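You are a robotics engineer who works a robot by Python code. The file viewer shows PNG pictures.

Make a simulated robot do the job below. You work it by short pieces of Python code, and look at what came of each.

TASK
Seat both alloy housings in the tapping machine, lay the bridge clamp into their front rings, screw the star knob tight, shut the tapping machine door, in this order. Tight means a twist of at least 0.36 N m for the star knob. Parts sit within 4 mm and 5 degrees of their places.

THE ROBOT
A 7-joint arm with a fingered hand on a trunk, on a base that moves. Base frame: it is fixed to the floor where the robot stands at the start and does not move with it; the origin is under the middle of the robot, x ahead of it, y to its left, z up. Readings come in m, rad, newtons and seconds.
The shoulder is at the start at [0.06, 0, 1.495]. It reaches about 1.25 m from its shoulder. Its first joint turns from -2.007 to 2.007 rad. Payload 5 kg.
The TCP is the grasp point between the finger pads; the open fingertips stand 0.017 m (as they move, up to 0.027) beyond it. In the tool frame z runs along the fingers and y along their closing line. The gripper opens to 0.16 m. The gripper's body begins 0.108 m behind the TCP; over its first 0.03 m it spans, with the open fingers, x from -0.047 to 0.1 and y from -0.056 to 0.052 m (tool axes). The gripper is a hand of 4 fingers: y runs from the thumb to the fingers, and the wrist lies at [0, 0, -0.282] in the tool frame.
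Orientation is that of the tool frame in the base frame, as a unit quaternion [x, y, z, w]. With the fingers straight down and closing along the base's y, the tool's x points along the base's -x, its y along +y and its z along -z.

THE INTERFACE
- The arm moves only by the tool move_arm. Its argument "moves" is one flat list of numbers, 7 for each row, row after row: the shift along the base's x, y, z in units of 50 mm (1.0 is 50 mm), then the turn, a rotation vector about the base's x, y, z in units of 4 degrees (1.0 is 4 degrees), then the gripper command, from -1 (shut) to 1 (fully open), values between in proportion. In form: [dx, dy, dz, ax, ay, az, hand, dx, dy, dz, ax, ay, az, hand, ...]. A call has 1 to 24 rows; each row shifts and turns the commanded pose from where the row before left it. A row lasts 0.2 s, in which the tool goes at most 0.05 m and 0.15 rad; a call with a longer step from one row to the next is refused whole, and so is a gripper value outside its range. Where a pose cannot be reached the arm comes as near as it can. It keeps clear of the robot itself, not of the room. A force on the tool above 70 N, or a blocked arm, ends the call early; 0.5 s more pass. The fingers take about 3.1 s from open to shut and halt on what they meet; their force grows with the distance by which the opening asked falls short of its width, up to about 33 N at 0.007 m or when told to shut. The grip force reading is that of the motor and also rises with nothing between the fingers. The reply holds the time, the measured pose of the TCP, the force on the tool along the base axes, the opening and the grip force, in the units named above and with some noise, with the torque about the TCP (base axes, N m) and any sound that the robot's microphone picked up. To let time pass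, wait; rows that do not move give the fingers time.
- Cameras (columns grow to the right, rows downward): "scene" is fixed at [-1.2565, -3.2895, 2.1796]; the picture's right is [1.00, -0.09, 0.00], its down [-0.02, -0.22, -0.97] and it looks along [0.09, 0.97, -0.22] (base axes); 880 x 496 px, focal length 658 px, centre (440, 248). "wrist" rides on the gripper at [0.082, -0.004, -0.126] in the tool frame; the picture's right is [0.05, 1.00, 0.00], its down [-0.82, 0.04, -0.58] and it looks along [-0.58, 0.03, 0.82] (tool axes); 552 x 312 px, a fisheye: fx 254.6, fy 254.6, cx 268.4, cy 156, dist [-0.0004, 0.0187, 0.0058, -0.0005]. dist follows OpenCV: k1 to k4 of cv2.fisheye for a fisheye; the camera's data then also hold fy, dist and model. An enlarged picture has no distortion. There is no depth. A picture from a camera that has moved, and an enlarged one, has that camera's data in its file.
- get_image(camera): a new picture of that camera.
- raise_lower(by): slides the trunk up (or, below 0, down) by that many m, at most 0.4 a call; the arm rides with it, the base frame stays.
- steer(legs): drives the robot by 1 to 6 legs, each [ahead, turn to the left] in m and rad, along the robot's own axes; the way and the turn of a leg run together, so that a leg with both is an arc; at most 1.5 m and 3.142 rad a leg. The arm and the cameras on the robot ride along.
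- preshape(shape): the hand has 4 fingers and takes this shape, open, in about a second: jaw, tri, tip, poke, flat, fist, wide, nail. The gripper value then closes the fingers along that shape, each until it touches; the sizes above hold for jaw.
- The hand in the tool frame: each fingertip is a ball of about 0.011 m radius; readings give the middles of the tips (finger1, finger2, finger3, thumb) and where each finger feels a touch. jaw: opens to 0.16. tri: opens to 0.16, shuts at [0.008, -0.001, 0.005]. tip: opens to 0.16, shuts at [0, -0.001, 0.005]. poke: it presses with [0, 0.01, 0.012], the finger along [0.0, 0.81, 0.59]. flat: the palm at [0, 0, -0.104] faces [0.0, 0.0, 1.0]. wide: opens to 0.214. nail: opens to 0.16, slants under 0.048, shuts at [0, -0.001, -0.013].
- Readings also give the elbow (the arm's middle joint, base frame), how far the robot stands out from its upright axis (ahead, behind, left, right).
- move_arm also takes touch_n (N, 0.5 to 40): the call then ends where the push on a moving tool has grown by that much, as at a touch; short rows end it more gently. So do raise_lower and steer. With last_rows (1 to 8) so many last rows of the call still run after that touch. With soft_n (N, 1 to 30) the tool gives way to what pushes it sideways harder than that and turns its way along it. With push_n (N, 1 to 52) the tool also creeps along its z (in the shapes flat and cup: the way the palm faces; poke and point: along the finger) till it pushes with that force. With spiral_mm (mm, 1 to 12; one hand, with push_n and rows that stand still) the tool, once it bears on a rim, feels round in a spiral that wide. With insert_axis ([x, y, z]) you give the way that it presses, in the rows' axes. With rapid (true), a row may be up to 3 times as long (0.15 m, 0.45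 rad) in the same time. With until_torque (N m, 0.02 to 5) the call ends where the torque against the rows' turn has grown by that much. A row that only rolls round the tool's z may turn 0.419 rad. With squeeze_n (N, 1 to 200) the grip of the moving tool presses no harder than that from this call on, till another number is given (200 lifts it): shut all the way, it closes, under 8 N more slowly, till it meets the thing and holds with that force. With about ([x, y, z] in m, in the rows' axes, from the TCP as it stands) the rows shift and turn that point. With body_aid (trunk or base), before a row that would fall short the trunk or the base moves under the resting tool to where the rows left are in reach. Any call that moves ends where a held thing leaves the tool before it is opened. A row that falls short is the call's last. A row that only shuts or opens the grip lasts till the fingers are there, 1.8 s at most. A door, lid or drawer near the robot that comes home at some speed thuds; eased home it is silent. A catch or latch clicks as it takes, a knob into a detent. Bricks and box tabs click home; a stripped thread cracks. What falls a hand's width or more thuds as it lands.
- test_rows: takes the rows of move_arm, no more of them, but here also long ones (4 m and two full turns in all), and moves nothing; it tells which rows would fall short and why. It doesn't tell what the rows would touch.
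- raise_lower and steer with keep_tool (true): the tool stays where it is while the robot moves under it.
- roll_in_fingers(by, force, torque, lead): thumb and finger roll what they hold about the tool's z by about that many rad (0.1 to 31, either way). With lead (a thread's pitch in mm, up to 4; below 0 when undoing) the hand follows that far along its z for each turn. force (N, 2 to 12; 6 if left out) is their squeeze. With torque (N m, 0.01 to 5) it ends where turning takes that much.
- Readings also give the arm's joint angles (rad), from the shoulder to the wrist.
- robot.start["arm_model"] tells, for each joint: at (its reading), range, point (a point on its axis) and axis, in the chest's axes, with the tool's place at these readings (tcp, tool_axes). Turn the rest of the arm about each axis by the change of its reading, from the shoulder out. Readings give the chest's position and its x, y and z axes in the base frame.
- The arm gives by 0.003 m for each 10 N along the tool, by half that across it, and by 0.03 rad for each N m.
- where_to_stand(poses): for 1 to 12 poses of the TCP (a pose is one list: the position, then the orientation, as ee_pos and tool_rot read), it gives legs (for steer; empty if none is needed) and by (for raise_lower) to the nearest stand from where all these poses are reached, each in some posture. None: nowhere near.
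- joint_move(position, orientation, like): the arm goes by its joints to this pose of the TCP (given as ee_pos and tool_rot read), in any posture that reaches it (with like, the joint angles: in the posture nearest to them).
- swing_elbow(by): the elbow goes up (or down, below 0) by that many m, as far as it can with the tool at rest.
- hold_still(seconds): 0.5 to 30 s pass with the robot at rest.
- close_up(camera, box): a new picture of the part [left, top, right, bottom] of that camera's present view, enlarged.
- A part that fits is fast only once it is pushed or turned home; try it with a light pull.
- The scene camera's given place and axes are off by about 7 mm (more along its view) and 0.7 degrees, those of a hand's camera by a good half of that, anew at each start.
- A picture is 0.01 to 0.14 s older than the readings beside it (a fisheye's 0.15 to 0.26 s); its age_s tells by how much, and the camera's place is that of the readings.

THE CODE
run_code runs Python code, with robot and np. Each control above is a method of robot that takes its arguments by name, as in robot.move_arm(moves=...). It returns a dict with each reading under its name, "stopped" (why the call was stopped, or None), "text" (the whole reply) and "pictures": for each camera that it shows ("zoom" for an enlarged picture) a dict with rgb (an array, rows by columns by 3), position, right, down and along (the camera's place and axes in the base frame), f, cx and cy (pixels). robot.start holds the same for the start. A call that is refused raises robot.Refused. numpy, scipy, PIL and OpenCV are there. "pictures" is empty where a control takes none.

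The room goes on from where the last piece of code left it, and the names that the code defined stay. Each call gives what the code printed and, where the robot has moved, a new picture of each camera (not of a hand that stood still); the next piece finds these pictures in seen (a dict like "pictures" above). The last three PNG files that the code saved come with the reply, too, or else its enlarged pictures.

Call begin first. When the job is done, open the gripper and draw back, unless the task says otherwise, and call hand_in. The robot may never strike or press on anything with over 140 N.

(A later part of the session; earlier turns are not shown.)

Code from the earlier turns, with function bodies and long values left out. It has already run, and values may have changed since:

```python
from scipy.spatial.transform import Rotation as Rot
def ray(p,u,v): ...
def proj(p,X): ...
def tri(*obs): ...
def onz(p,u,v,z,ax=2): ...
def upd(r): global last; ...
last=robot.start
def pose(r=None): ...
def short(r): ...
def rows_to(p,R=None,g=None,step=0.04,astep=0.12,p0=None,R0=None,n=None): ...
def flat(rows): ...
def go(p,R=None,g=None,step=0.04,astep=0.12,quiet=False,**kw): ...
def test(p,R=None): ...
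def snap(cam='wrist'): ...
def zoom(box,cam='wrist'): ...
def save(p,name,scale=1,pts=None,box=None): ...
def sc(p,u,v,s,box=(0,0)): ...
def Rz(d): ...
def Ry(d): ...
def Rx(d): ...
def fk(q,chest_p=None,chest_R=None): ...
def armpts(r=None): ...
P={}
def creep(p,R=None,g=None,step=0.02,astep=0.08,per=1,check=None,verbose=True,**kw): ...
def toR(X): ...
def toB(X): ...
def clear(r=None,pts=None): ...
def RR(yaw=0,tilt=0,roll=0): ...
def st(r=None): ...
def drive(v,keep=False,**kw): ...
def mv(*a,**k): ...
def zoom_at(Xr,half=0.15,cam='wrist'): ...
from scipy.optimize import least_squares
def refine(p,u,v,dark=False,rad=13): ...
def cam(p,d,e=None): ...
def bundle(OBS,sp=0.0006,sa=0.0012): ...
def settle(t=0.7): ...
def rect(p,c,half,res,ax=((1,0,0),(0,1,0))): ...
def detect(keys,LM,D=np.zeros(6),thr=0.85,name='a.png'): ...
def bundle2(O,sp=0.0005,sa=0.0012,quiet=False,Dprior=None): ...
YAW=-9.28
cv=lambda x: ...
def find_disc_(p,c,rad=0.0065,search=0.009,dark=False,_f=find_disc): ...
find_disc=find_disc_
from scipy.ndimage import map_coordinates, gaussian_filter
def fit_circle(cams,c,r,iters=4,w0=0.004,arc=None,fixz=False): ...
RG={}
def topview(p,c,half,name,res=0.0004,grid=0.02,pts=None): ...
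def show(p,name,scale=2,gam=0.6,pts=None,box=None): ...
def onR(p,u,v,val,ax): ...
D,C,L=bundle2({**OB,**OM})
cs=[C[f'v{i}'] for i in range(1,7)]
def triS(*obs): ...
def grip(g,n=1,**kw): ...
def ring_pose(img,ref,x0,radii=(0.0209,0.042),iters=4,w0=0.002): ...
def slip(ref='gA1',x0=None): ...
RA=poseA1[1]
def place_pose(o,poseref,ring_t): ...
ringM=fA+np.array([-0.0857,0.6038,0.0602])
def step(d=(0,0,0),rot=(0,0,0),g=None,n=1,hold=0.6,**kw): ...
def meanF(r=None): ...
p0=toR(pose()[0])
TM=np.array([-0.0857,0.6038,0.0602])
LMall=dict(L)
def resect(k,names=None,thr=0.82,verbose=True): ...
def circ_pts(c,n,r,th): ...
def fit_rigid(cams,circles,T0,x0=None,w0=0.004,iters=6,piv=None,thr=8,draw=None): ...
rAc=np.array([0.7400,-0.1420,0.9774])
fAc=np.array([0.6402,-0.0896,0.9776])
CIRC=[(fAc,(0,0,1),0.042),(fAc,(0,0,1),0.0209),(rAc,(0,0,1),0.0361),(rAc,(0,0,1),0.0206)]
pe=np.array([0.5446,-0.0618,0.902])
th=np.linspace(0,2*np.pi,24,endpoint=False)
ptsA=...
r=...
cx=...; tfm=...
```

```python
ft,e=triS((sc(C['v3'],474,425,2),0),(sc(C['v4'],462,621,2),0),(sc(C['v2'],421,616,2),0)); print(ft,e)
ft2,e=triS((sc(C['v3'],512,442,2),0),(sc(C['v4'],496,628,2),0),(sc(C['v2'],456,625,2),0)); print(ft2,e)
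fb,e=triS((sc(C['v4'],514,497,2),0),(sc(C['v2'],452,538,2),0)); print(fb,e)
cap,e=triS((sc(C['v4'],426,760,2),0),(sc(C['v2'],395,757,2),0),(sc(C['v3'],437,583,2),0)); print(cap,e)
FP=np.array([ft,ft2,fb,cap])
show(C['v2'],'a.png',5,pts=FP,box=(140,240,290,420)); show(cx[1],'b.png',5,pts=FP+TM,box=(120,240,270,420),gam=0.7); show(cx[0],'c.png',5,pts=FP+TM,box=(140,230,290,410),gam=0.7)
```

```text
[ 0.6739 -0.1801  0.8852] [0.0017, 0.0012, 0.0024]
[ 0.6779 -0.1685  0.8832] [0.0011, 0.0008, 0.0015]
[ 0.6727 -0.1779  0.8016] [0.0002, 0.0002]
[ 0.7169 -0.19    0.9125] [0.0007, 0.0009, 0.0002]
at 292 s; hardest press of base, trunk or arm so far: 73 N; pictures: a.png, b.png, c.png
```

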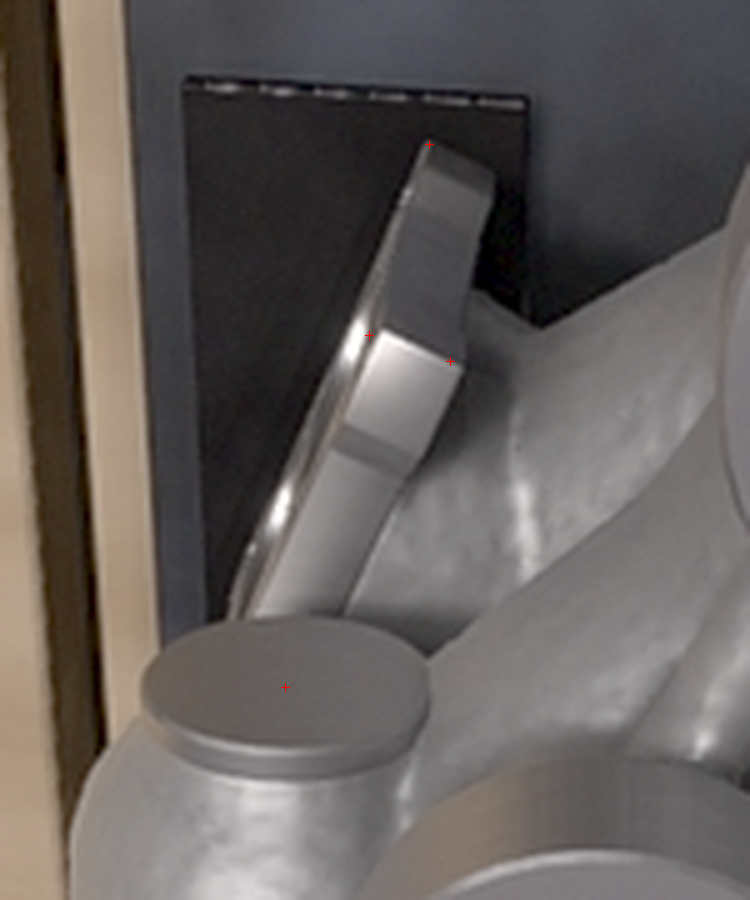

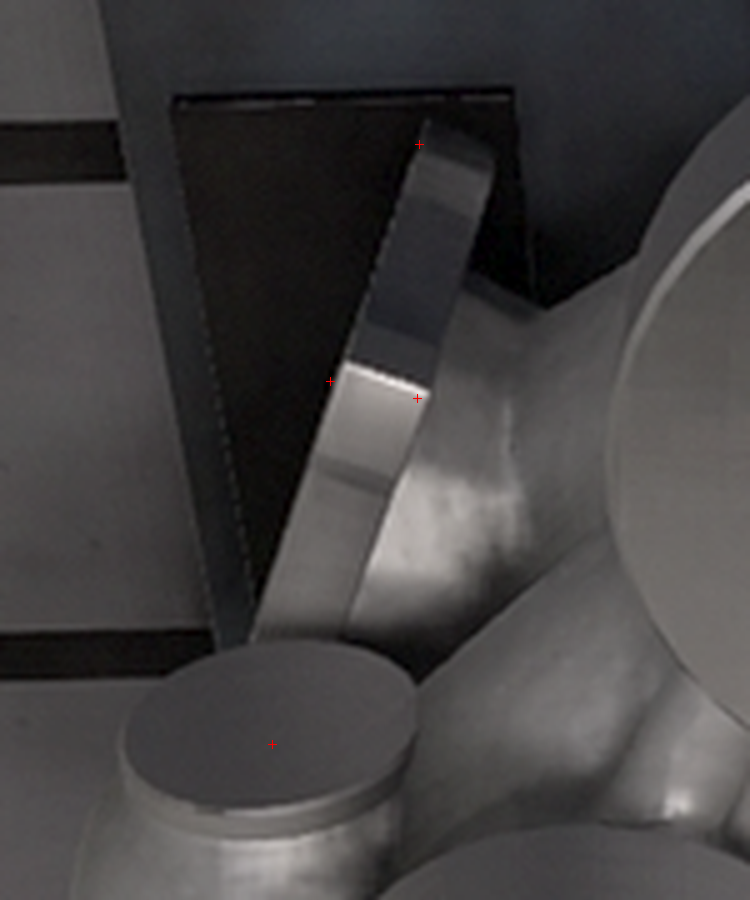

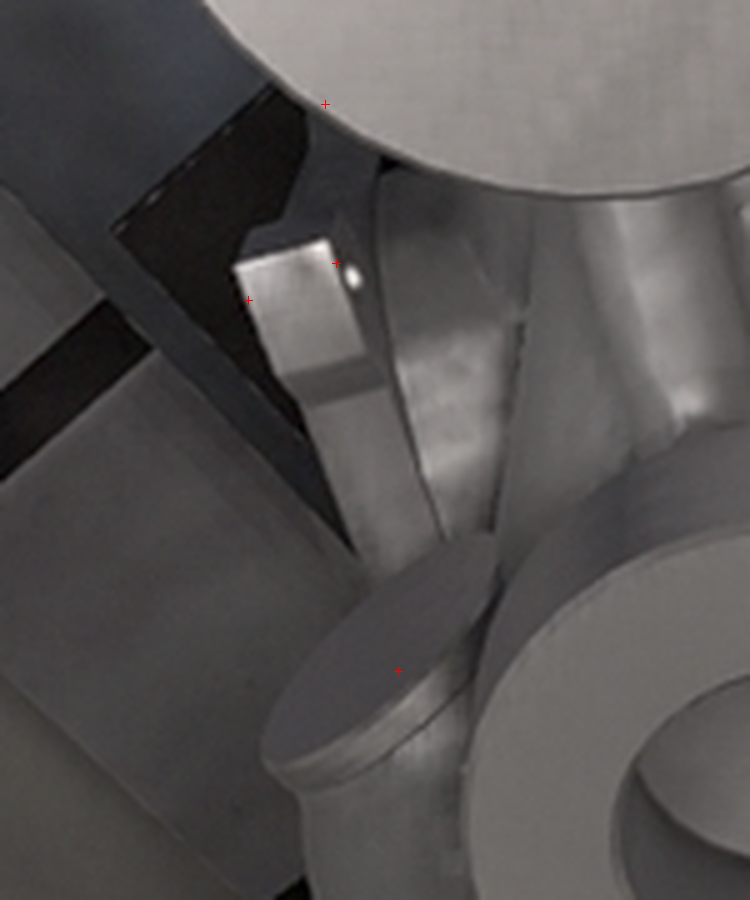

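```python
GM=np.array([0.611,0.4955,0.9565])
r=mv([GM[0],GM[1],1.12],RA,g=0.42,per=4)
if r: r=mv([GM[0],GM[1],1.05],RA,step=0.02,touch_n=5)
if r: r=mv(GM,RA,step=0.01,per=5,touch_n=5)
if r:
    settle(); p=snap(); P['rM0']=p; print(ring_pose(p,p,ringM+[0,0,0.003],w0=0.003,iters=5))
    r=grip(-1,3,squeeze_n=8); r=grip(-1,2,squeeze_n=200); settle(); p=snap(); P['rM1']=p; print(ring_pose(p,p,ringM+[0,0,0.003],w0=0.003,iters=5))
```

```text
t=294.7 room=[0.6124 0.4968 1.1206] ypr=[-41.8  -0.    0.3] F=[-0.2 -0.   1.5] M=[ 0.   -0.01  0.  ] open=0.1138 gf=0.1 q=[0.475, 0.812, -1.354, 1.234, 0.794, 1.649, -0.902] elb=[0.153 0.493 1.334] base=[-0.045  0.121],91.3 sh=0.9983 clr=(0.128, 'elbow', 'door') stop=None
t=298.6 room=[0.6107 0.4949 1.0502] ypr=[-41.   -0.    0.3] F=[-0.8 -0.2  0.8] M=[-0.02 -0.01 -0.01] open=0.1138 gf=0.1 q=[0.438, 0.848, -1.335, 1.365, 0.824, 1.531, -0.958] elb=[0.145 0.507 1.321] base=[-0.045  0.121],91.3 sh=0.9981 clr=(0.155, 'wrist', 'wallR') stop=None
t=303.1 room=[0.6104 0.4969 0.956 ] ypr=[-41.6  -0.1   0.3] F=[-0.7  0.6  0.4] M=[-0.02  0.02  0.04] open=0.1138 gf=0.1 q=[0.426, 0.92, -1.286, 1.485, 0.892, 1.396, -1.004] elb=[0.152 0.536 1.289] base=[-0.045  0.121],91.3 sh=0.9963 clr=(0.157, 'wrist', 'low') stop=None
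(array([0.5546, 0.5141, 1.04  ]), array([0.88, 0.8 ]), 180, 7e-05)
t=307.8 room=[0.6104 0.497  0.9556] ypr=[-41.6  -0.2   0.5] F=[ 1.   2.5 -0.2] M=[-0.01 -0.03  0.06] open=0.0528 gf=8.1 q=[0.424, 0.92, -1.286, 1.487, 0.892, 1.393, -1.005] elb=[0.148 0.534 1.287] base=[-0.045  0.121],91.3 sh=0.9963 clr=(0.157, 'wrist', 'low') stop=None
   > mean force: [0.72, 0.47, 0.06]
   > touch: [[0.031, 0.0299, 0.0054], [-0.0001, 0.0287, 0.0056], [-0.0292, 0.0274, 0.007], [0.0016, -0.0278, 0.0049]]
[[0.0293, 0.0381, 0.006], [0.0, 0.0381, 0.0066], [-0.0302, 0.0351, 0.0062], [-0.0003, -0.0387, 0.0037]]
t=308.5 room=[0.6104 0.4962 0.9566] ypr=[-41.5   0.1   0.5] F=[2.1 0.9 0.5] M=[ 0.08 -0.04  0.05] open=0.0514 gf=33.6 q=[0.424, 0.92, -1.286, 1.489, 0.894, 1.393, -1.007] elb=[0.148 0.534 1.287] base=[-0.045  0.121],91.3 sh=0.9963 clr=(0.156, 'wrist', 'low') stop=None
   > mean force: [2.02, 1.07, 0.33]
   > touch: [[0.0309, 0.0305, 0.006], [0.0004, 0.0294, 0.0058], [-0.0287, 0.0272, 0.006], [0.0006, -0.0275, 0.0044]]
[[0.0293, 0.0381, 0.006], [0.0005, 0.0371, 0.0055], [-0.03, 0.0347, 0.0064], [-0.0005, -0.0373, 0.0037]]
(array([0.5546, 0.5139, 1.0407]), array([0.74, 0.87]), 176, 7e-05)
at 309 s; hardest press of base, trunk or arm so far: 73 N; pictures: scene, wrist
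```

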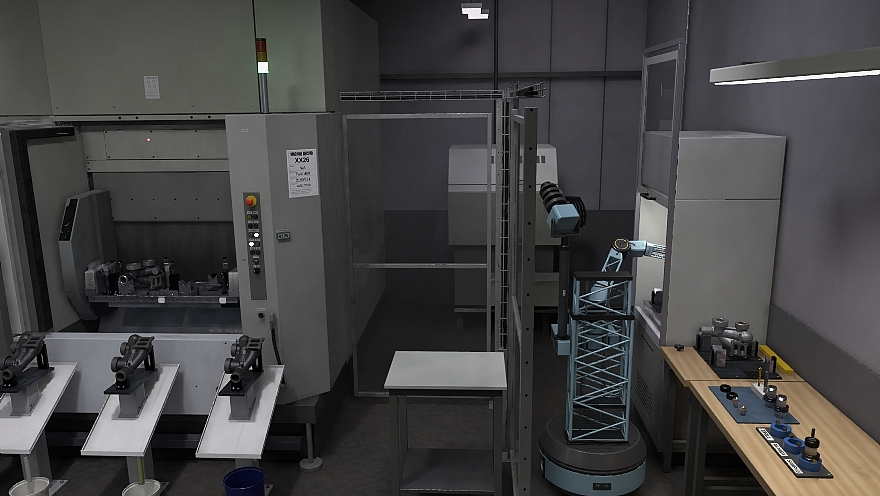

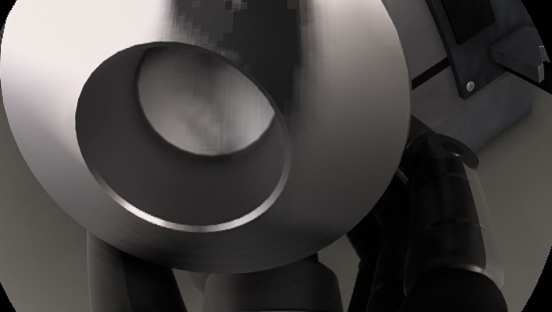

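```python
def rs(tag='',zt=0.005):
    p=snap(); rp=ring_pose(p,p,toR(pose()[0])+RIH,w0=0.003,iters=5)
    print(tag,'tcp',toR(last['ee_pos']),'F',meanF().round(1),'M',toR(last['moment']).round(2),'ring mm',((rp[0]-RINGT)*1000).round(1),'tilt',rp[1],rp[2]); return rp
RINGT=ringM; RIH=np.array([0.5546,0.514,1.0405])-toR(pose()[0])
r=step((0,0,0.009),(-0.7,-0.75,0),n=4); rp=rs('lifted')
for i in range(5):
    r=step((0.0012,0,0)); rp=rs('u+')
    if meanF()[0]<-1.2: break
```

```text
lifted tcp [0.6112 0.4957 0.9599] F [ -0.   -0.  -14.9] M [ 0.09 -0.12 -0.01] ring mm [-0.7  0.5  4.5] tilt [0.3  0.03] 180
u+ tcp [0.6108 0.4947 0.9601] F [  0.1  -0.4 -14.5] M [ 0.09 -0.09  0.02] ring mm [-0.3 -0.7  6.4] tilt [0.26 0.03] 181
u+ tcp [0.6122 0.4964 0.9594] F [ -0.4   0.2 -14.9] M [ 0.1  -0.13 -0.02] ring mm [0.1 1.4 4.7] tilt [0.23 0.08] 179
u+ tcp [0.614  0.4953 0.9597] F [ -0.3   0.2 -14.4] M [ 0.13 -0.09  0.01] ring mm [ 2.  -0.5  6.9] tilt [0.31 0.03] 178
u+ tcp [0.6141 0.4958 0.9601] F [ -2.6   0.2 -13.9] M [ 0.06 -0.08 -0.05] ring mm [2.5 0.5 6.2] tilt [0.33 0.07] 178
at 315 s; hardest press of base, trunk or arm so far: 73 N; pictures: scene, wrist
```

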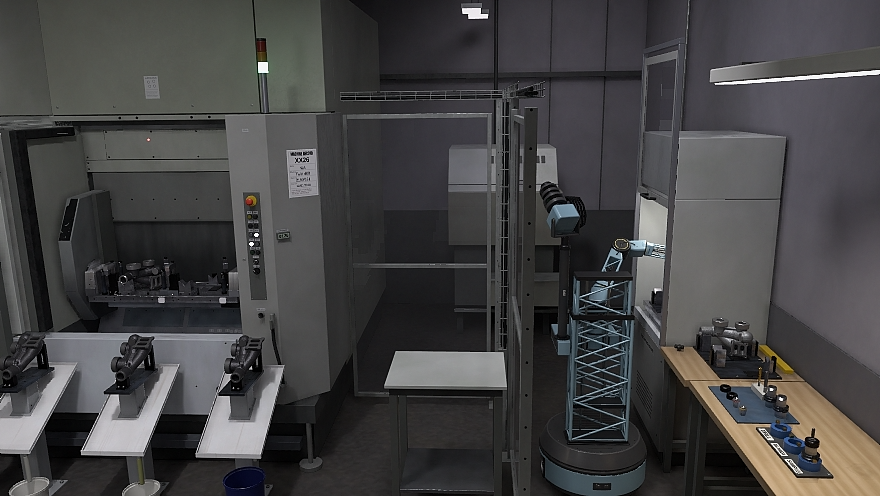

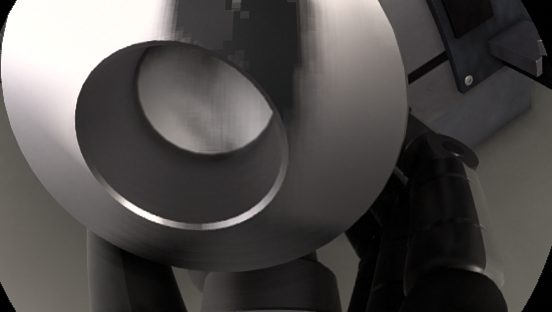

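```python
r=step((-0.0016,-0.0005,0),(0,0,0.5)); rp=rs('back')
for i in range(10):
    r=step((0,0,-0.0015)); rp=rs('down')
    if meanF()[2]>-2: break
```

```text
back tcp [0.6126 0.4942 0.9587] F [ -0.2   0.1 -14.6] M [ 0.12 -0.1  -0.02] ring mm [ 2.1 -1.9  5.3] tilt [ 0.56 -0.19] 180
down tcp [0.6131 0.4964 0.9587] F [  0.2  -0.2 -14.8] M [ 0.13 -0.12  0.03] ring mm [ 1.  -0.7  4.2] tilt [ 0.56 -0.14] 182
down tcp [0.6138 0.4952 0.9571] F [ -0.1   0.  -14.9] M [ 0.1  -0.09  0.01] ring mm [ 1.7 -0.7  2.3] tilt [ 0.49 -0.1 ] 183
down tcp [0.6131 0.4955 0.9548] F [  0.1  -0.4 -14.7] M [ 0.08 -0.08  0.  ] ring mm [ 0.7 -2.8  1.9] tilt [ 0.82 -0.43] 176
down tcp [0.6133 0.4949 0.9545] F [  0.2   1.3 -11.6] M [ 0.04 -0.06 -0.01] ring mm [-0.5 -0.9 -1.3] tilt [ 0.43 -0.22] 175
down tcp [0.6133 0.4949 0.9545] F [ 1.3  2.8 -8.6] M [ 0.07 -0.05  0.01] ring mm [-0.5 -0.9 -1.3] tilt [ 0.43 -0.22] 172
down tcp [0.6133 0.495  0.9541] F [ 1.1  3.7 -4.7] M [-0.04 -0.01  0.05] ring mm [-0.3 -0.5 -1.5] tilt [ 0.27 -0.05] 175
down tcp [0.6125 0.496  0.9534] F [ 1.6  3.2 -3.7] M [-0.1   0.07  0.12] ring mm [ 0.1 -1.  -0.7] tilt [ 0.17 -0.06] 172
down tcp [0.6125 0.4961 0.9533] F [ 1.5  3.4 -2. ] M [-0.1  0.1  0.1] ring mm [ 0.3 -0.7 -0.7] tilt [0.04 0.18] 177
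at 325 s; hardest press of base, trunk or arm so far: 73 N; pictures: scene, wrist
```

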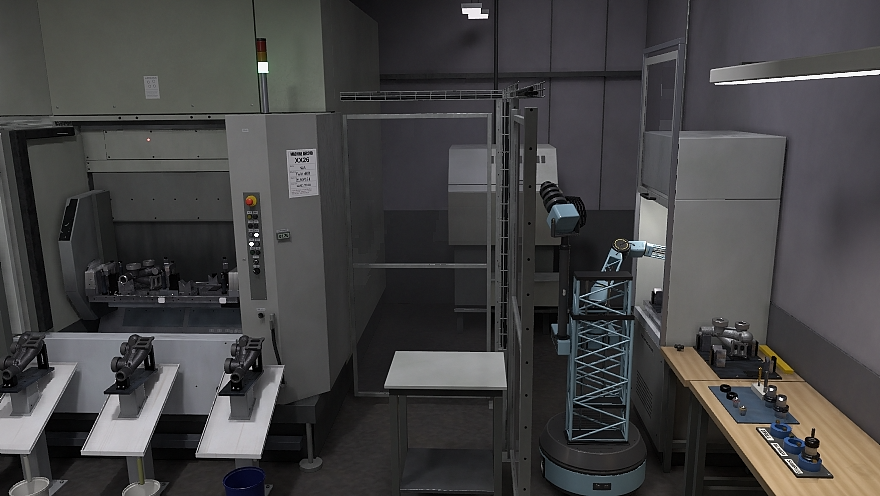

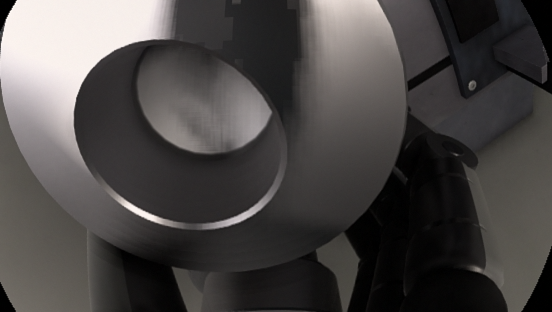

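```python
r=step((0.0003,0.0007,-0.0005))
r=grip(-1,2,squeeze_n=4); r=grip(0.0,2); r=grip(0.35,2,squeeze_n=200); settle(); rp=rs('open')
p0=toR(pose()[0])
r=mv([p0[0],p0[1],1.06],None,step=0.01,per=6,touch_n=5)
if r: r=mv([0.59,0.49,1.16],RR(-42),g=1.0)
if r:
    settle(); P['x1']=zoom_at([0.61,0.48,0.95],0.15)
    r=mv([0.50,0.50,1.16],RR(-5))
if r:
    settle(); P['x2']=zoom_at([0.59,0.49,0.93],0.17)
cx=[resect(k,'MN') for k in ['x1','x2']]
xm,tfm=fit_rigid(cx,CIRC,TM,w0=0.004)
show(cx[1],'b.png',pts=np.vstack([ptsA,FP])+TM,gam=0.8)
```

```text
t=327.0 room=[0.6124 0.4961 0.9533] ypr=[-40.9  -1.2   0.3] F=[3.5 1.6 2.4] M=[-0.08  0.03  0.05] open=0.052 gf=5.8 q=[0.421, 0.93, -1.292, 1.487, 0.892, 1.381, -1.016] elb=[0.153 0.539 1.286] base=[-0.045  0.121],91.3 sh=0.9992 clr=(0.156, 'wrist', 'low') stop=None
   > mean force: [2.42, 0.95, 2.02]
   > touch: [[0.0309, 0.03, 0.0061], [-0.0003, 0.0282, 0.006], [-0.0292, 0.0267, 0.0065], [0.0018, -0.0282, 0.005]]
[[0.0302, 0.0384, 0.0059], [-0.0003, 0.0375, 0.0061], [-0.0298, 0.0349, 0.0056], [0.0, -0.0378, 0.0035]]
t=328.6 room=[0.6126 0.4952 0.9531] ypr=[-41.   -1.1   0.4] F=[-0.6 -0.1 -0.2] M=[ 0.01 -0.01  0.  ] open=0.08 gf=0.0 q=[0.421, 0.93, -1.292, 1.491, 0.895, 1.379, -1.016] elb=[0.15  0.536 1.288] base=[-0.045  0.121],91.3 sh=0.9995 clr=(0.156, 'wrist', 'low') stop=None
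   > mean force: [0.97, -0.16, 0.96]
[[0.0294, 0.0506, 0.006], [-0.0002, 0.0503, 0.0069], [-0.0295, 0.0512, 0.0071], [0.0001, -0.053, 0.0046]]
t=330.0 room=[0.6126 0.4952 0.9532] ypr=[-41.   -1.1   0.4] F=[-0.9 -0.3 -0.1] M=[ 0.04 -0.03  0.01] open=0.1062 gf=0.0 q=[0.421, 0.93, -1.292, 1.491, 0.895, 1.379, -1.016] elb=[0.15  0.536 1.288] base=[-0.045  0.121],91.3 sh=0.9995 clr=(0.156, 'wrist', 'low') stop=None
   > mean force: [-0.26, 0.02, 0.26]
[[0.0295, 0.0646, 0.0057], [-0.0001, 0.0647, 0.0061], [-0.0302, 0.0644, 0.0068], [-0.0006, -0.0669, 0.0048]]
open tcp [0.6126 0.4952 0.9532] F [0.1 0.1 0.1] M [-0.03 -0.01  0.  ] ring mm [ 0.7 -1.  -0.7] tilt [-0.01  0.  ] 168
t=335.8 room=[0.6129 0.4952 1.0585] ypr=[-41.1  -1.    0.3] F=[-0.4  0.1  0.1] M=[ 0.02  0.   -0.03] open=0.1062 gf=0.0 q=[0.44, 0.848, -1.34, 1.344, 0.813, 1.532, -0.949] elb=[0.147 0.51  1.319] base=[-0.045  0.121],91.3 sh=0.9965 clr=(0.159, 'wrist', 'wallR') stop=None
t=337.9 room=[0.5915 0.4904 1.1613] ypr=[-42.3   0.    0. ] F=[ 0.3 -0.7 -0.1] M=[0.05 0.02 0.  ] open=0.1599 gf=0.1 q=[0.443, 0.766, -1.391, 1.22, 0.759, 1.702, -0.881] elb=[0.135 0.482 1.352] base=[-0.045  0.121],91.3 sh=0.9971 clr=(0.094, 'fore', 'door') stop=None
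t=341.5 room=[0.4985 0.498  1.1613] ypr=[-5.  -0.1  0.1] F=[-0.5 -0.1 -0.3] M=[ 0.03 -0.01  0.  ] open=0.1599 gf=0.1 q=[0.175, 0.583, -1.396, 1.464, 0.576, 1.56, -1.433] elb=[0.042 0.45  1.409] base=[-0.045  0.121],91.3 sh=0.9963 clr=(0.071, 'fore', 'door') stop=None
x1 ['M1', 'M3'] corr [-0.0004 -0.0002  0.0005 -0.0009  0.0009  0.0003] cost 0.8
x2 ['M1', 'M3', 'N1', 'N2'] corr [-0.0001  0.0001  0.0002  0.0005 -0.0001 -0.0008] cost 0.3
shift mm [ 1.2 -0.3 -0.4] rot deg [-0.09 -0.06  0.28] n 562 med 0.00017
at 342 s; hardest press of base, trunk or arm so far: 73 N; pictures: scene, wrist, b.png
```

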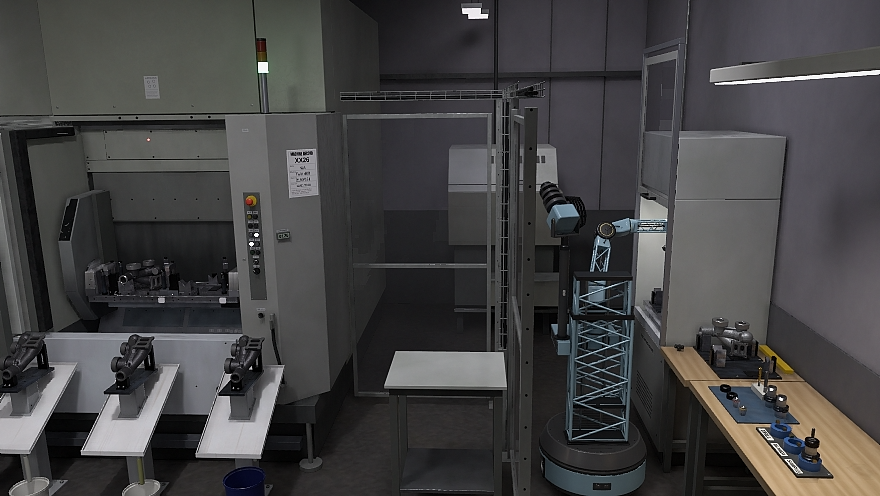

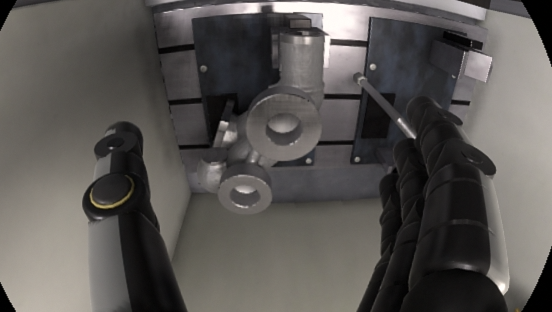

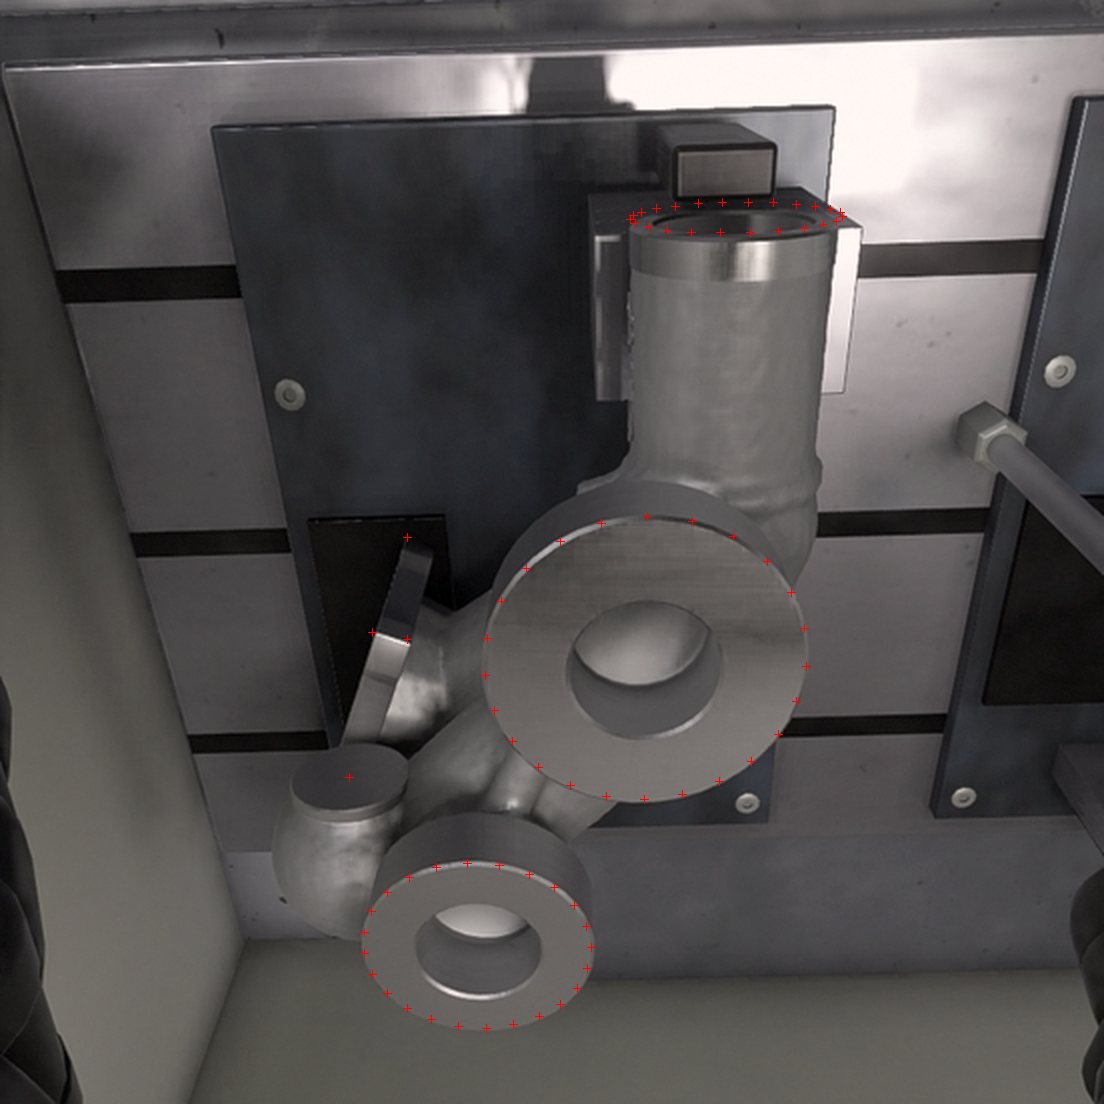

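```python
def drive2(v,u=-0.037,keep=False):
    """drive along the aisle, aiming at u"""
    b=last['robot x, y, heading']; cur=toR([b[0],b[1],0]); h=np.degrees(b[2])-YAW
    dv=v-cur[1]; want=90-np.degrees(np.arctan((u-cur[0])/dv)); want=float(np.clip(want,88.5,91.5))
    legs=[]
    if abs(want-h)>0.7: legs.append([0.0,float(np.radians(want-h))])
    legs.append([float(dv),0.0])
    r=upd(robot.steer(legs=legs,keep_tool=keep)); st(r); return r
r=mv([0.42,0.53,1.14],RR(-42))
r=upd(robot.swing_elbow(by=0.05)); st(r)
r=mv([0.30,0.60,1.12],RR(-42))
if r: r=mv([0.12,0.74,1.12],RR(-42))
if r:
    r=upd(robot.raise_lower(by=0.2,keep_tool=True)); st(r)
    r=upd(robot.swing_elbow(by=0.04)); st(r)
    r=drive2(-0.42)
```

```text
t=345.0 room=[0.4207 0.5302 1.1394] ypr=[-42.1  -0.1   0. ] F=[-0.2 -0.2 -0.4] M=[0.02 0.01 0.  ] open=0.1599 gf=0.0 q=[-0.096, 0.679, -1.646, 1.632, 0.677, 1.569, -0.815] elb=[-0.039  0.49   1.388] base=[-0.045  0.121],91.3 sh=0.9976 clr=(0.089, 'wrist', 'door') stop=None
t=346.4 room=[0.4198 0.5312 1.1387] ypr=[-41.9   0.1  -0.2] F=[0.7 0.5 1.1] M=[-0.04 -0.01  0.  ] open=0.1599 gf=0.0 q=[-0.077, 0.475, -1.417, 1.628, 0.471, 1.454, -0.628] elb=[-0.026  0.416  1.439] base=[-0.045  0.121],91.3 sh=0.9978 clr=(0.076, 'fore', 'door') stop=None
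t=348.4 room=[0.3011 0.6002 1.1216] ypr=[-42.1  -0.   -0.1] F=[0.5 0.3 0.1] M=[-0.02  0.03 -0.03] open=0.1599 gf=0.0 q=[-0.463, 0.449, -1.543, 1.756, 0.454, 1.393, -0.407] elb=[-0.111  0.391  1.446] base=[-0.045  0.121],91.3 sh=0.9977 clr=(0.106, 'fore', 'door') stop=None
t=352.4 room=[0.1195 0.74   1.1201] ypr=[-41.8  -0.    0.3] F=[-0.   0.3 -0.8] M=[-0.01 -0.01 -0.03] open=0.1599 gf=0.0 q=[-0.452, 0.257, -0.92, 1.667, 0.209, 1.319, 0.251] elb=[-0.087  0.33   1.475] base=[-0.045  0.121],91.3 sh=0.9979 clr=(0.176, 'wrist', 'door') stop=None
t=355.9 room=[0.1197 0.7397 1.1197] ypr=[-41.8  -0.    0.3] F=[-0.8 -0.5 -0.2] M=[-0.01  0.03  0.01] open=0.1599 gf=0.2 q=[-0.358, 0.431, -0.829, 1.932, 0.393, 0.942, 0.093] elb=[-0.106  0.408  1.637] base=[-0.045  0.121],91.3 sh=1.1967 clr=(0.177, 'wrist', 'door') stop=None
t=357.6 room=[0.1207 0.7383 1.1201] ypr=[-41.8  -0.    0.3] F=[ 0.6 -0.7  0.1] M=[ 0.04 -0.    0.01] open=0.1599 gf=0.1 q=[-0.019, 0.34, -0.396, 1.932, 0.166, 0.897, 0.295] elb=[-0.039  0.384  1.656] base=[-0.045  0.121],91.3 sh=1.1968 clr=(0.167, 'fore', 'door') stop=None
   > out of reach, approached as far as the arm can: row 1
t=360.9 room=[0.129  0.1848 1.1197] ypr=[-41.5   0.2   0.2] F=[ 0.4 -0.5  0.1] M=[-0.01  0.01  0.01] open=0.1599 gf=0.1 q=[-0.021, 0.34, -0.398, 1.932, 0.168, 0.897, 0.293] elb=[-0.022 -0.173  1.654] base=[-0.03  -0.436],91.8 sh=1.1972 clr=(0.123, 'wrist', 'railR') stop=None
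at 361 s; hardest press of base, trunk or arm so far: 73 N; pictures: scene, wrist
```

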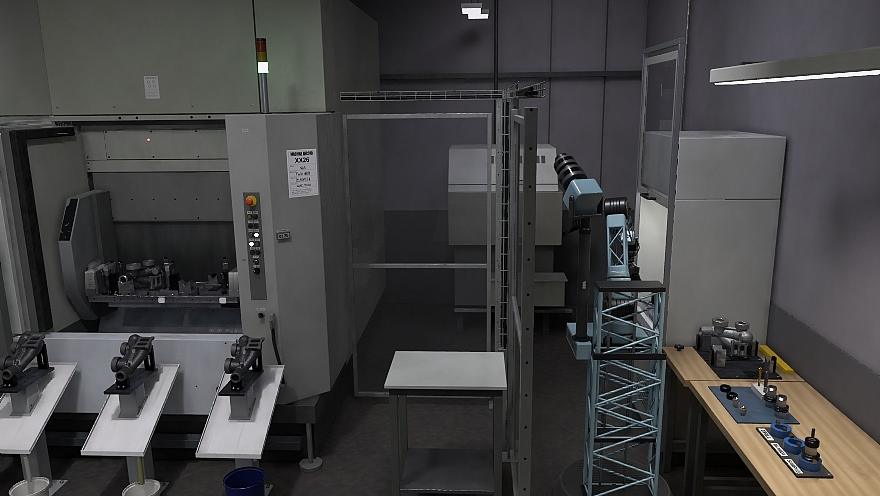

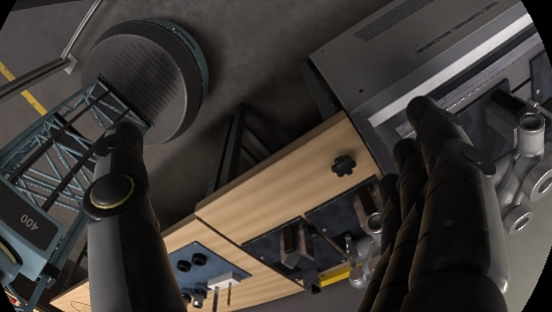

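```python
GB=np.array([0.6982,-0.1089+0.2280,0.8945])
r=mv([0.20,0.06,1.12],RA)
if r: r=mv([0.38,-0.03,1.12],RA)
if r: r=mv([0.62,0.0,1.10],RA,g=0.2)
if r:
    r=drive(-0.37,keep=True)
    r=mv([GB[0],GB[1]-0.04,1.04],RA,step=0.02,minc=0.015)
if r: r=mv([GB[0],GB[1],1.04],RA,step=0.01,touch_n=4,minc=0.015)
settle(); st(); print(last['fingertips'])
Zs=zoom([700,270,790,375],'scene')
```

```text
t=362.7 room=[0.1997 0.0583 1.1206] ypr=[-41.4   0.4   0.3] F=[0.7 0.5 0.7] M=[ 0.01 -0.02  0.01] open=0.1599 gf=0.0 q=[0.098, 0.18, -0.466, 2.154, 0.117, 0.824, 0.12] elb=[-0.004 -0.253  1.681] base=[-0.03  -0.436],91.8 sh=1.1975 clr=(0.114, 'wrist', 'railR') stop=None
t=365.6 room=[ 0.3796 -0.028   1.1202] ypr=[-41.3  -0.3   0.1] F=[ 0.6 -0.4 -0.2] M=[ 0.01 -0.03  0.01] open=0.1599 gf=0.0 q=[0.415, 0.281, -0.555, 2.044, 0.188, 0.864, -0.321] elb=[ 0.057 -0.223  1.664] base=[-0.03  -0.436],91.8 sh=1.1976 clr=(0.153, 'wrist', 'railR') stop=None
t=369.0 room=[ 0.6218 -0.0028  1.0972] ypr=[-41.8  -0.2   0.1] F=[-0.7 -0.2  0.4] M=[-0.   -0.05 -0.01] open=0.095 gf=0.2 q=[0.756, 0.689, -0.503, 1.457, 0.351, 1.082, -0.564] elb=[ 0.215 -0.13   1.559] base=[-0.03  -0.436],91.8 sh=1.1979 clr=(0.146, 'wrist', 'wallR') stop=None
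t=371.1 room=[ 0.6221 -0.0026  1.0969] ypr=[-41.9  -0.3   0.1] F=[-0.3 -0.   0.8] M=[-0.02  0.01 -0.01] open=0.095 gf=0.0 q=[0.813, 0.635, -0.51, 1.557, 0.339, 1.033, -0.649] elb=[ 0.212 -0.095  1.577] base=[-0.03  -0.371],91.9 sh=1.1984 clr=(0.146, 'wrist', 'wallR') stop=None
t=374.0 room=[0.697  0.0799 1.0382] ypr=[-41.4  -0.    0.3] F=[-0.5 -0.7  0.5] M=[ 0.03 -0.02 -0.01] open=0.095 gf=0.1 q=[0.866, 0.883, -0.452, 1.22, 0.386, 1.119, -0.585] elb=[ 0.284 -0.048  1.486] base=[-0.03  -0.371],91.9 sh=1.1984 clr=(0.065, 'wrist', 'wallR') stop=None
t=376.5 room=[0.6999 0.1195 1.0428] ypr=[-41.4   0.    0.4] F=[-0.1 -0.5  0.6] M=[ 0.03  0.01 -0.02] open=0.095 gf=0.0 q=[0.846, 0.92, -0.445, 1.133, 0.384, 1.162, -0.531] elb=[ 0.285 -0.035  1.466] base=[-0.03  -0.371],91.9 sh=1.1984 clr=(0.026, 'wrist', 'wallR') stop=None
t=377.2 room=[0.6999 0.1191 1.0426] ypr=[-41.4   0.    0.4] F=[-0.1  0.9  0.3] M=[-0.03  0.01 -0.02] open=0.095 gf=0.1 q=[0.846, 0.92, -0.445, 1.133, 0.386, 1.161, -0.531] elb=[ 0.285 -0.035  1.466] base=[-0.03  -0.371],91.9 sh=1.1984 clr=(0.025, 'wrist', 'wallR') stop=None
   > mean force: [0.04, -0.36, -0.3]
[[0.0301, 0.058, 0.0062], [-0.0003, 0.0572, 0.0053], [-0.0302, 0.0595, 0.0076], [-0.0001, -0.0615, 0.0045]]
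at 377 s; hardest press of base, trunk or arm so far: 73 N; pictures: scene, wrist, 549_zoom.png
```

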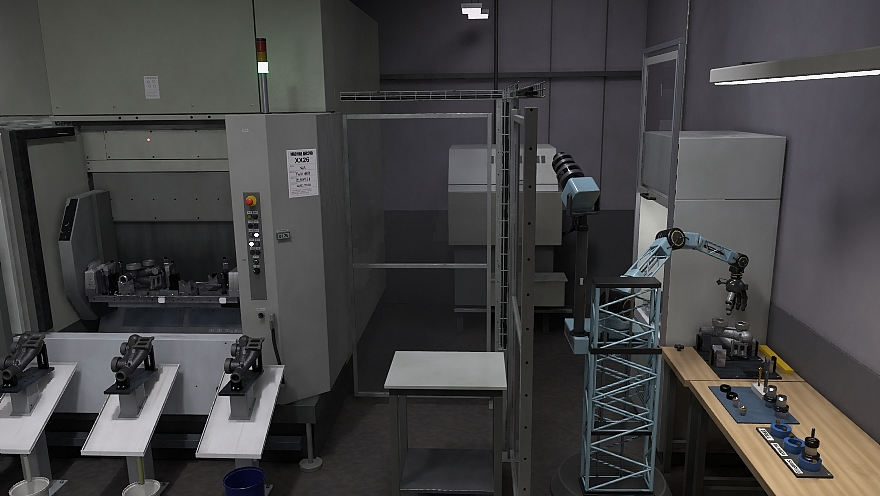

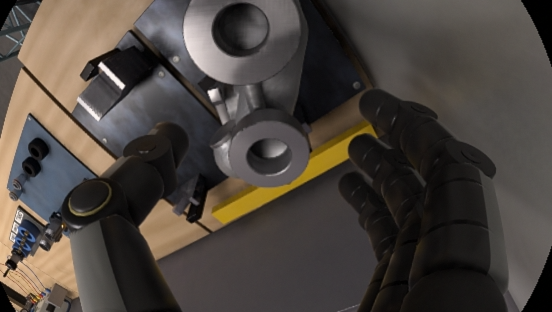

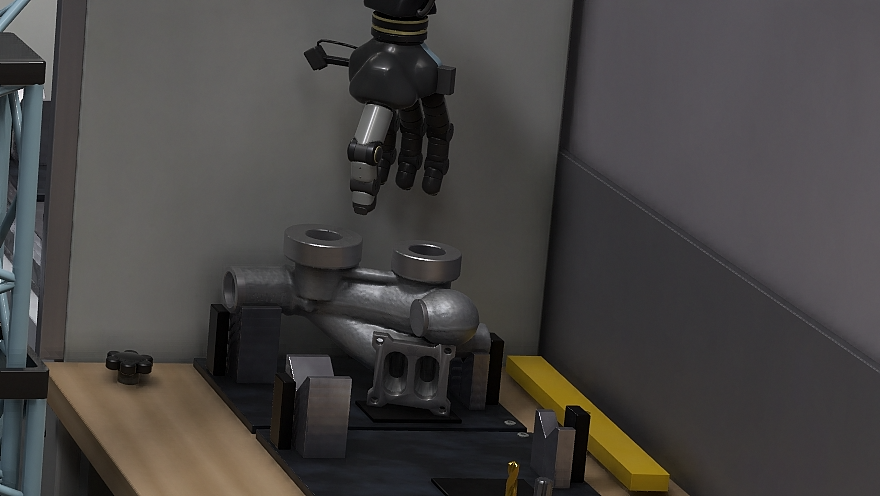

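```python
r=mv([GB[0],GB[1],0.98],RA,step=0.01,per=4,touch_n=4,minc=0.01)
if r: r=mv(GB,RA,step=0.01,per=4,touch_n=4,minc=0.01)
if r:
    settle(); P['gB0']=snap(); fB=fAc+[0,0.228,0]; print(ring_pose(P['gB0'],P['gB0'],fB))
    r=grip(-1,3,squeeze_n=8); r=grip(-1,2,squeeze_n=200); settle(); P['gB1']=snap(); poseB1=pose(); print(ring_pose(P['gB1'],P['gB1'],fB))
    p0=toR(pose()[0]); r=mv(p0+[0,0,0.025],None,step=0.004,per=7,minc=0.01); settle(); st(); o=slip('gB1',fB)
```

```text
t=380.7 room=[0.6981 0.1191 0.9815] ypr=[-41.9  -0.    0.3] F=[ 0.1  0.  -0.8] M=[-0.02  0.03  0.01] open=0.095 gf=0.0 q=[0.852, 0.974, -0.424, 1.169, 0.4, 1.072, -0.534] elb=[ 0.295 -0.024  1.449] base=[-0.03  -0.371],91.9 sh=1.1984 clr=(0.026, 'wrist', 'wallR') stop=None
t=385.7 room=[0.6974 0.1195 0.8938] ypr=[-41.5   0.    0.4] F=[-1.  -0.8  0.4] M=[-0.01  0.01  0.01] open=0.095 gf=0.1 q=[0.857, 1.072, -0.408, 1.182, 0.438, 0.969, -0.565] elb=[ 0.313 -0.015  1.406] base=[-0.03  -0.371],91.9 sh=1.1982 clr=(0.026, 'wrist', 'wallR') stop=None
(array([0.6405, 0.1391, 0.9773]), array([ 0.01, -0.13]), 173, 7e-05)
t=389.4 room=[0.6976 0.1198 0.8935] ypr=[-41.5  -0.    0.3] F=[1.  1.1 0.4] M=[-0.05 -0.02  0.02] open=0.0535 gf=8.0 q=[0.857, 1.073, -0.41, 1.178, 0.438, 0.97, -0.564] elb=[ 0.316 -0.012  1.4  ] base=[-0.03  -0.371],91.9 sh=1.1981 clr=(0.026, 'wrist', 'wallR') stop=None
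   > mean force: [0.44, 0.48, 0.06]
   > touch: [[0.0303, 0.031, 0.0062], [-0.0003, 0.03, 0.006], [-0.035, 0.0373, -0.0844], [0.0022, -0.0275, 0.0038]]
[[0.0297, 0.0407, 0.0058], [-0.0004, 0.0377, 0.0064], [-0.0302, 0.0368, 0.0052], [0.0003, -0.0384, 0.0036]]
t=390.0 room=[0.6976 0.1197 0.8933] ypr=[-41.3  -0.2   0.2] F=[0.7 0.  0. ] M=[-0.08  0.03 -0.01] open=0.0517 gf=32.8 q=[0.857, 1.073, -0.41, 1.178, 0.438, 0.97, -0.564] elb=[ 0.316 -0.012  1.4  ] base=[-0.03  -0.371],91.9 sh=1.1981 clr=(0.026, 'wrist', 'wallR') stop=None
   > mean force: [0.71, 0.49, -0.25]
   > touch: [[0.0306, 0.0307, 0.0062], [-0.0001, 0.0303, 0.0058], [-0.0281, 0.028, 0.0041], [0.0013, -0.0269, 0.0041]]
[[0.0298, 0.0387, 0.0062], [0.0002, 0.0367, 0.0068], [-0.0302, 0.0355, 0.0056], [0.0003, -0.0367, 0.0038]]
(array([0.6395, 0.1373, 0.9776]), array([0.06, 0.2 ]), 166, 5e-05)
t=392.7 room=[0.697  0.1192 0.9169] ypr=[-41.4   0.    0. ] F=[ -0.3  -0.1 -14.9] M=[ 0.08 -0.05  0.01] open=0.0512 gf=33.1 q=[0.853, 1.044, -0.415, 1.176, 0.426, 1.002, -0.555] elb=[ 0.308 -0.015  1.416] base=[-0.03  -0.371],91.9 sh=1.1967 clr=(0.025, 'wrist', 'wallR') stop=None
   > touch: [[0.0305, 0.0308, 0.0052], [-0.0003, 0.0288, 0.007], [-0.0289, 0.0285, 0.005], [0.001, -0.0285, 0.0038]]
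t=393.4 room=[0.6968 0.1191 0.9166] ypr=[-41.4   0.    0. ] F=[ -0.1  -0.3 -13.3] M=[ 0.1  -0.06 -0.01] open=0.0512 gf=33.0 q=[0.853, 1.042, -0.414, 1.18, 0.426, 1.0, -0.557] elb=[ 0.308 -0.017  1.415] base=[-0.03  -0.371],91.9 sh=1.1967 clr=(0.025, 'wrist', 'wallR') stop=None
   > mean force: [-0.16, -0.09, -14.87]
   > touch: [[0.031, 0.0307, 0.0065], [-0.0002, 0.029, 0.0066], [-0.0289, 0.0282, 0.0052], [0.0005, -0.0276, 0.004]]
t 393.4 ring [0.6391 0.1365 0.9769] about lat 0.21 about ax 0.22 (160, 6e-05) M [ 0.1  -0.06 -0.01] [[0.0296, 0.038, 0.0059], [0.0002, 0.0367, 0.0068], [-0.0299, 0.0353, 0.0062], [0.0004, -0.0373, 0.0035]]
at 393 s; hardest press of base, trunk or arm so far: 73 N; pictures: scene, wrist
```

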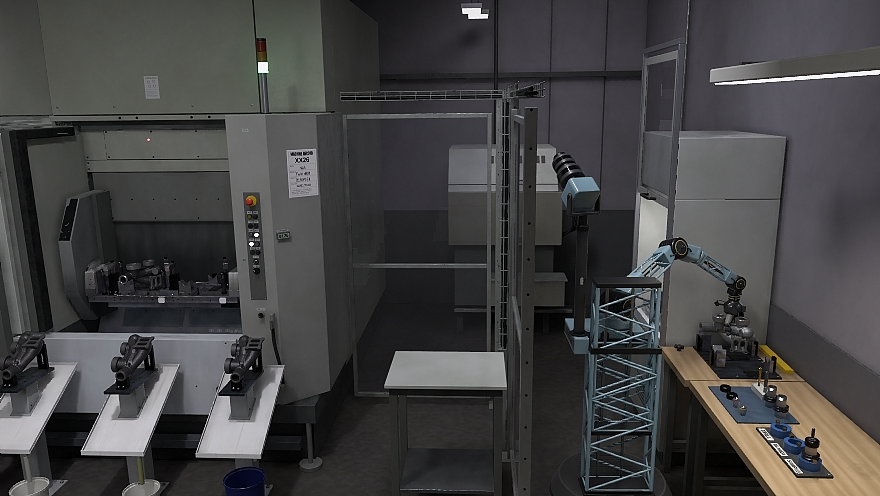

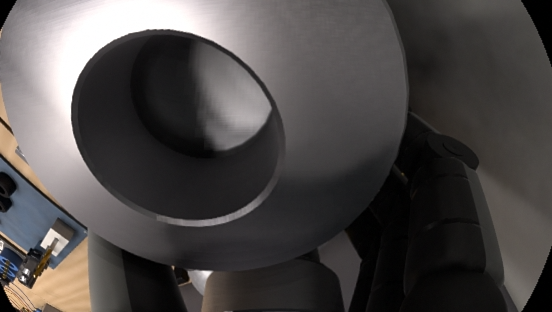

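```python
RB=poseB1[1]
p0=toR(pose()[0])
r=mv([p0[0],p0[1]-0.003,1.02],RB,step=0.012,per=5,minc=0.01)
if r: r=mv([0.66,0.03,1.10],RB,step=0.02,per=6,minc=0.01)
if r:
    r=drive(-0.46)
    r=mv([0.40,-0.08,1.10],RB,step=0.02,per=8)
if r: r=mv([0.16,0.02,1.10],RB,step=0.02,per=8)
if r: r=mv([0.12,0.17,1.10],RB,step=0.02,per=8)
settle(0.5); o=slip('gB1',fB)
```

```text
t=397.1 room=[0.6982 0.1175 1.0221] ypr=[-41.4   0.    0. ] F=[  0.1   0.7 -15.9] M=[ 0.11 -0.1  -0.01] open=0.0512 gf=33.1 q=[0.85, 0.93, -0.433, 1.155, 0.382, 1.129, -0.532] elb=[ 0.289 -0.035  1.459] base=[-0.03  -0.371],91.9 sh=1.1967 clr=(0.029, 'wrist', 'wallR') stop=None
   > touch: [[0.0309, 0.031, 0.0062], [0.0007, 0.0293, 0.0066], [-0.0293, 0.0285, 0.0052], [0.0014, -0.0279, 0.0043]]
t=399.5 room=[0.6593 0.0288 1.099 ] ypr=[-41.4  -0.3   0.7] F=[  0.9   0.5 -15.2] M=[ 0.07 -0.07  0.  ] open=0.0511 gf=32.7 q=[0.841, 0.712, -0.489, 1.408, 0.351, 1.093, -0.634] elb=[ 0.24  -0.08   1.551] base=[-0.03  -0.371],91.9 sh=1.1989 clr=(0.116, 'wrist', 'wallR') stop=None
   > touch: [[0.0314, 0.0311, 0.0061], [-0.0005, 0.0293, 0.0066], [-0.0288, 0.0284, 0.0056], [0.0006, -0.0277, 0.0045]]
t=401.1 room=[ 0.6622 -0.0583  1.0985] ypr=[-41.4  -0.4   0.5] F=[ -0.7   0.6 -14.6] M=[ 0.08 -0.14  0.01] open=0.0511 gf=33.3 q=[0.841, 0.714, -0.489, 1.405, 0.351, 1.096, -0.632] elb=[ 0.238 -0.167  1.553] base=[-0.028 -0.459],91.8 sh=1.1974 clr=(0.204, 'wrist', 'wallR') stop=None
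   > touch: [[0.0312, 0.0303, 0.0056], [0.0002, 0.0293, 0.0064], [-0.0291, 0.0292, 0.0067], [0.0005, -0.0274, 0.0039]]
t=405.1 room=[ 0.4018 -0.0819  1.101 ] ypr=[-41.4  -0.3   0.5] F=[  0.7   0.1 -14.7] M=[ 0.1  -0.08 -0.02] open=0.051 gf=33.3 q=[0.51, 0.291, -0.525, 2.077, 0.199, 0.808, -0.4] elb=[ 0.069 -0.252  1.667] base=[-0.028 -0.459],91.8 sh=1.1974 clr=(0.206, 'wrist', 'railR') stop=None
   > touch: [[0.031, 0.0304, 0.0061], [-0.0002, 0.0285, 0.0064], [-0.0296, 0.0284, 0.0057], [0.001, -0.0275, 0.0043]]
t=409.4 room=[0.1599 0.0227 1.0989] ypr=[-41.   -0.4   0. ] F=[ -0.4   0.  -14.7] M=[ 0.09 -0.14 -0.02] open=0.0503 gf=33.0 q=[0.099, 0.154, -0.38, 2.243, 0.079, 0.757, 0.215] elb=[-0.003 -0.284  1.685] base=[-0.028 -0.459],91.8 sh=1.198 clr=(0.167, 'wrist', 'railR') stop=None
   > touch: [[0.0313, 0.0309, 0.0062], [-0.0002, 0.0294, 0.0064], [-0.029, 0.0274, 0.005], [0.0006, -0.0269, 0.0041]]
t=411.7 room=[0.118  0.1694 1.0992] ypr=[-41.5   0.1   0.5] F=[ -0.    0.2 -15.5] M=[ 0.11 -0.07 -0.02] open=0.0503 gf=33.1 q=[-0.009, 0.365, -0.354, 1.948, 0.164, 0.848, 0.323] elb=[-0.024 -0.184  1.65 ] base=[-0.028 -0.459],91.8 sh=1.1986 clr=(0.136, 'wrist', 'railR') stop=None
   > touch: [[0.0315, 0.0303, 0.0065], [-0.0002, 0.0289, 0.0058], [-0.0293, 0.0282, 0.005], [0.0008, -0.027, 0.0042]]
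t 412.2 ring [0.6387 0.1355 0.9763] about lat 0.51 about ax 1.09 (167, 7e-05) M [ 0.09 -0.07 -0.03] [[0.0296, 0.038, 0.0059], [0.0002, 0.0367, 0.0068], [-0.0299, 0.0353, 0.0062], [0.0004, -0.0373, 0.0035]]
at 412 s; hardest press of base, trunk or arm so far: 73 N; pictures: scene, wrist
```

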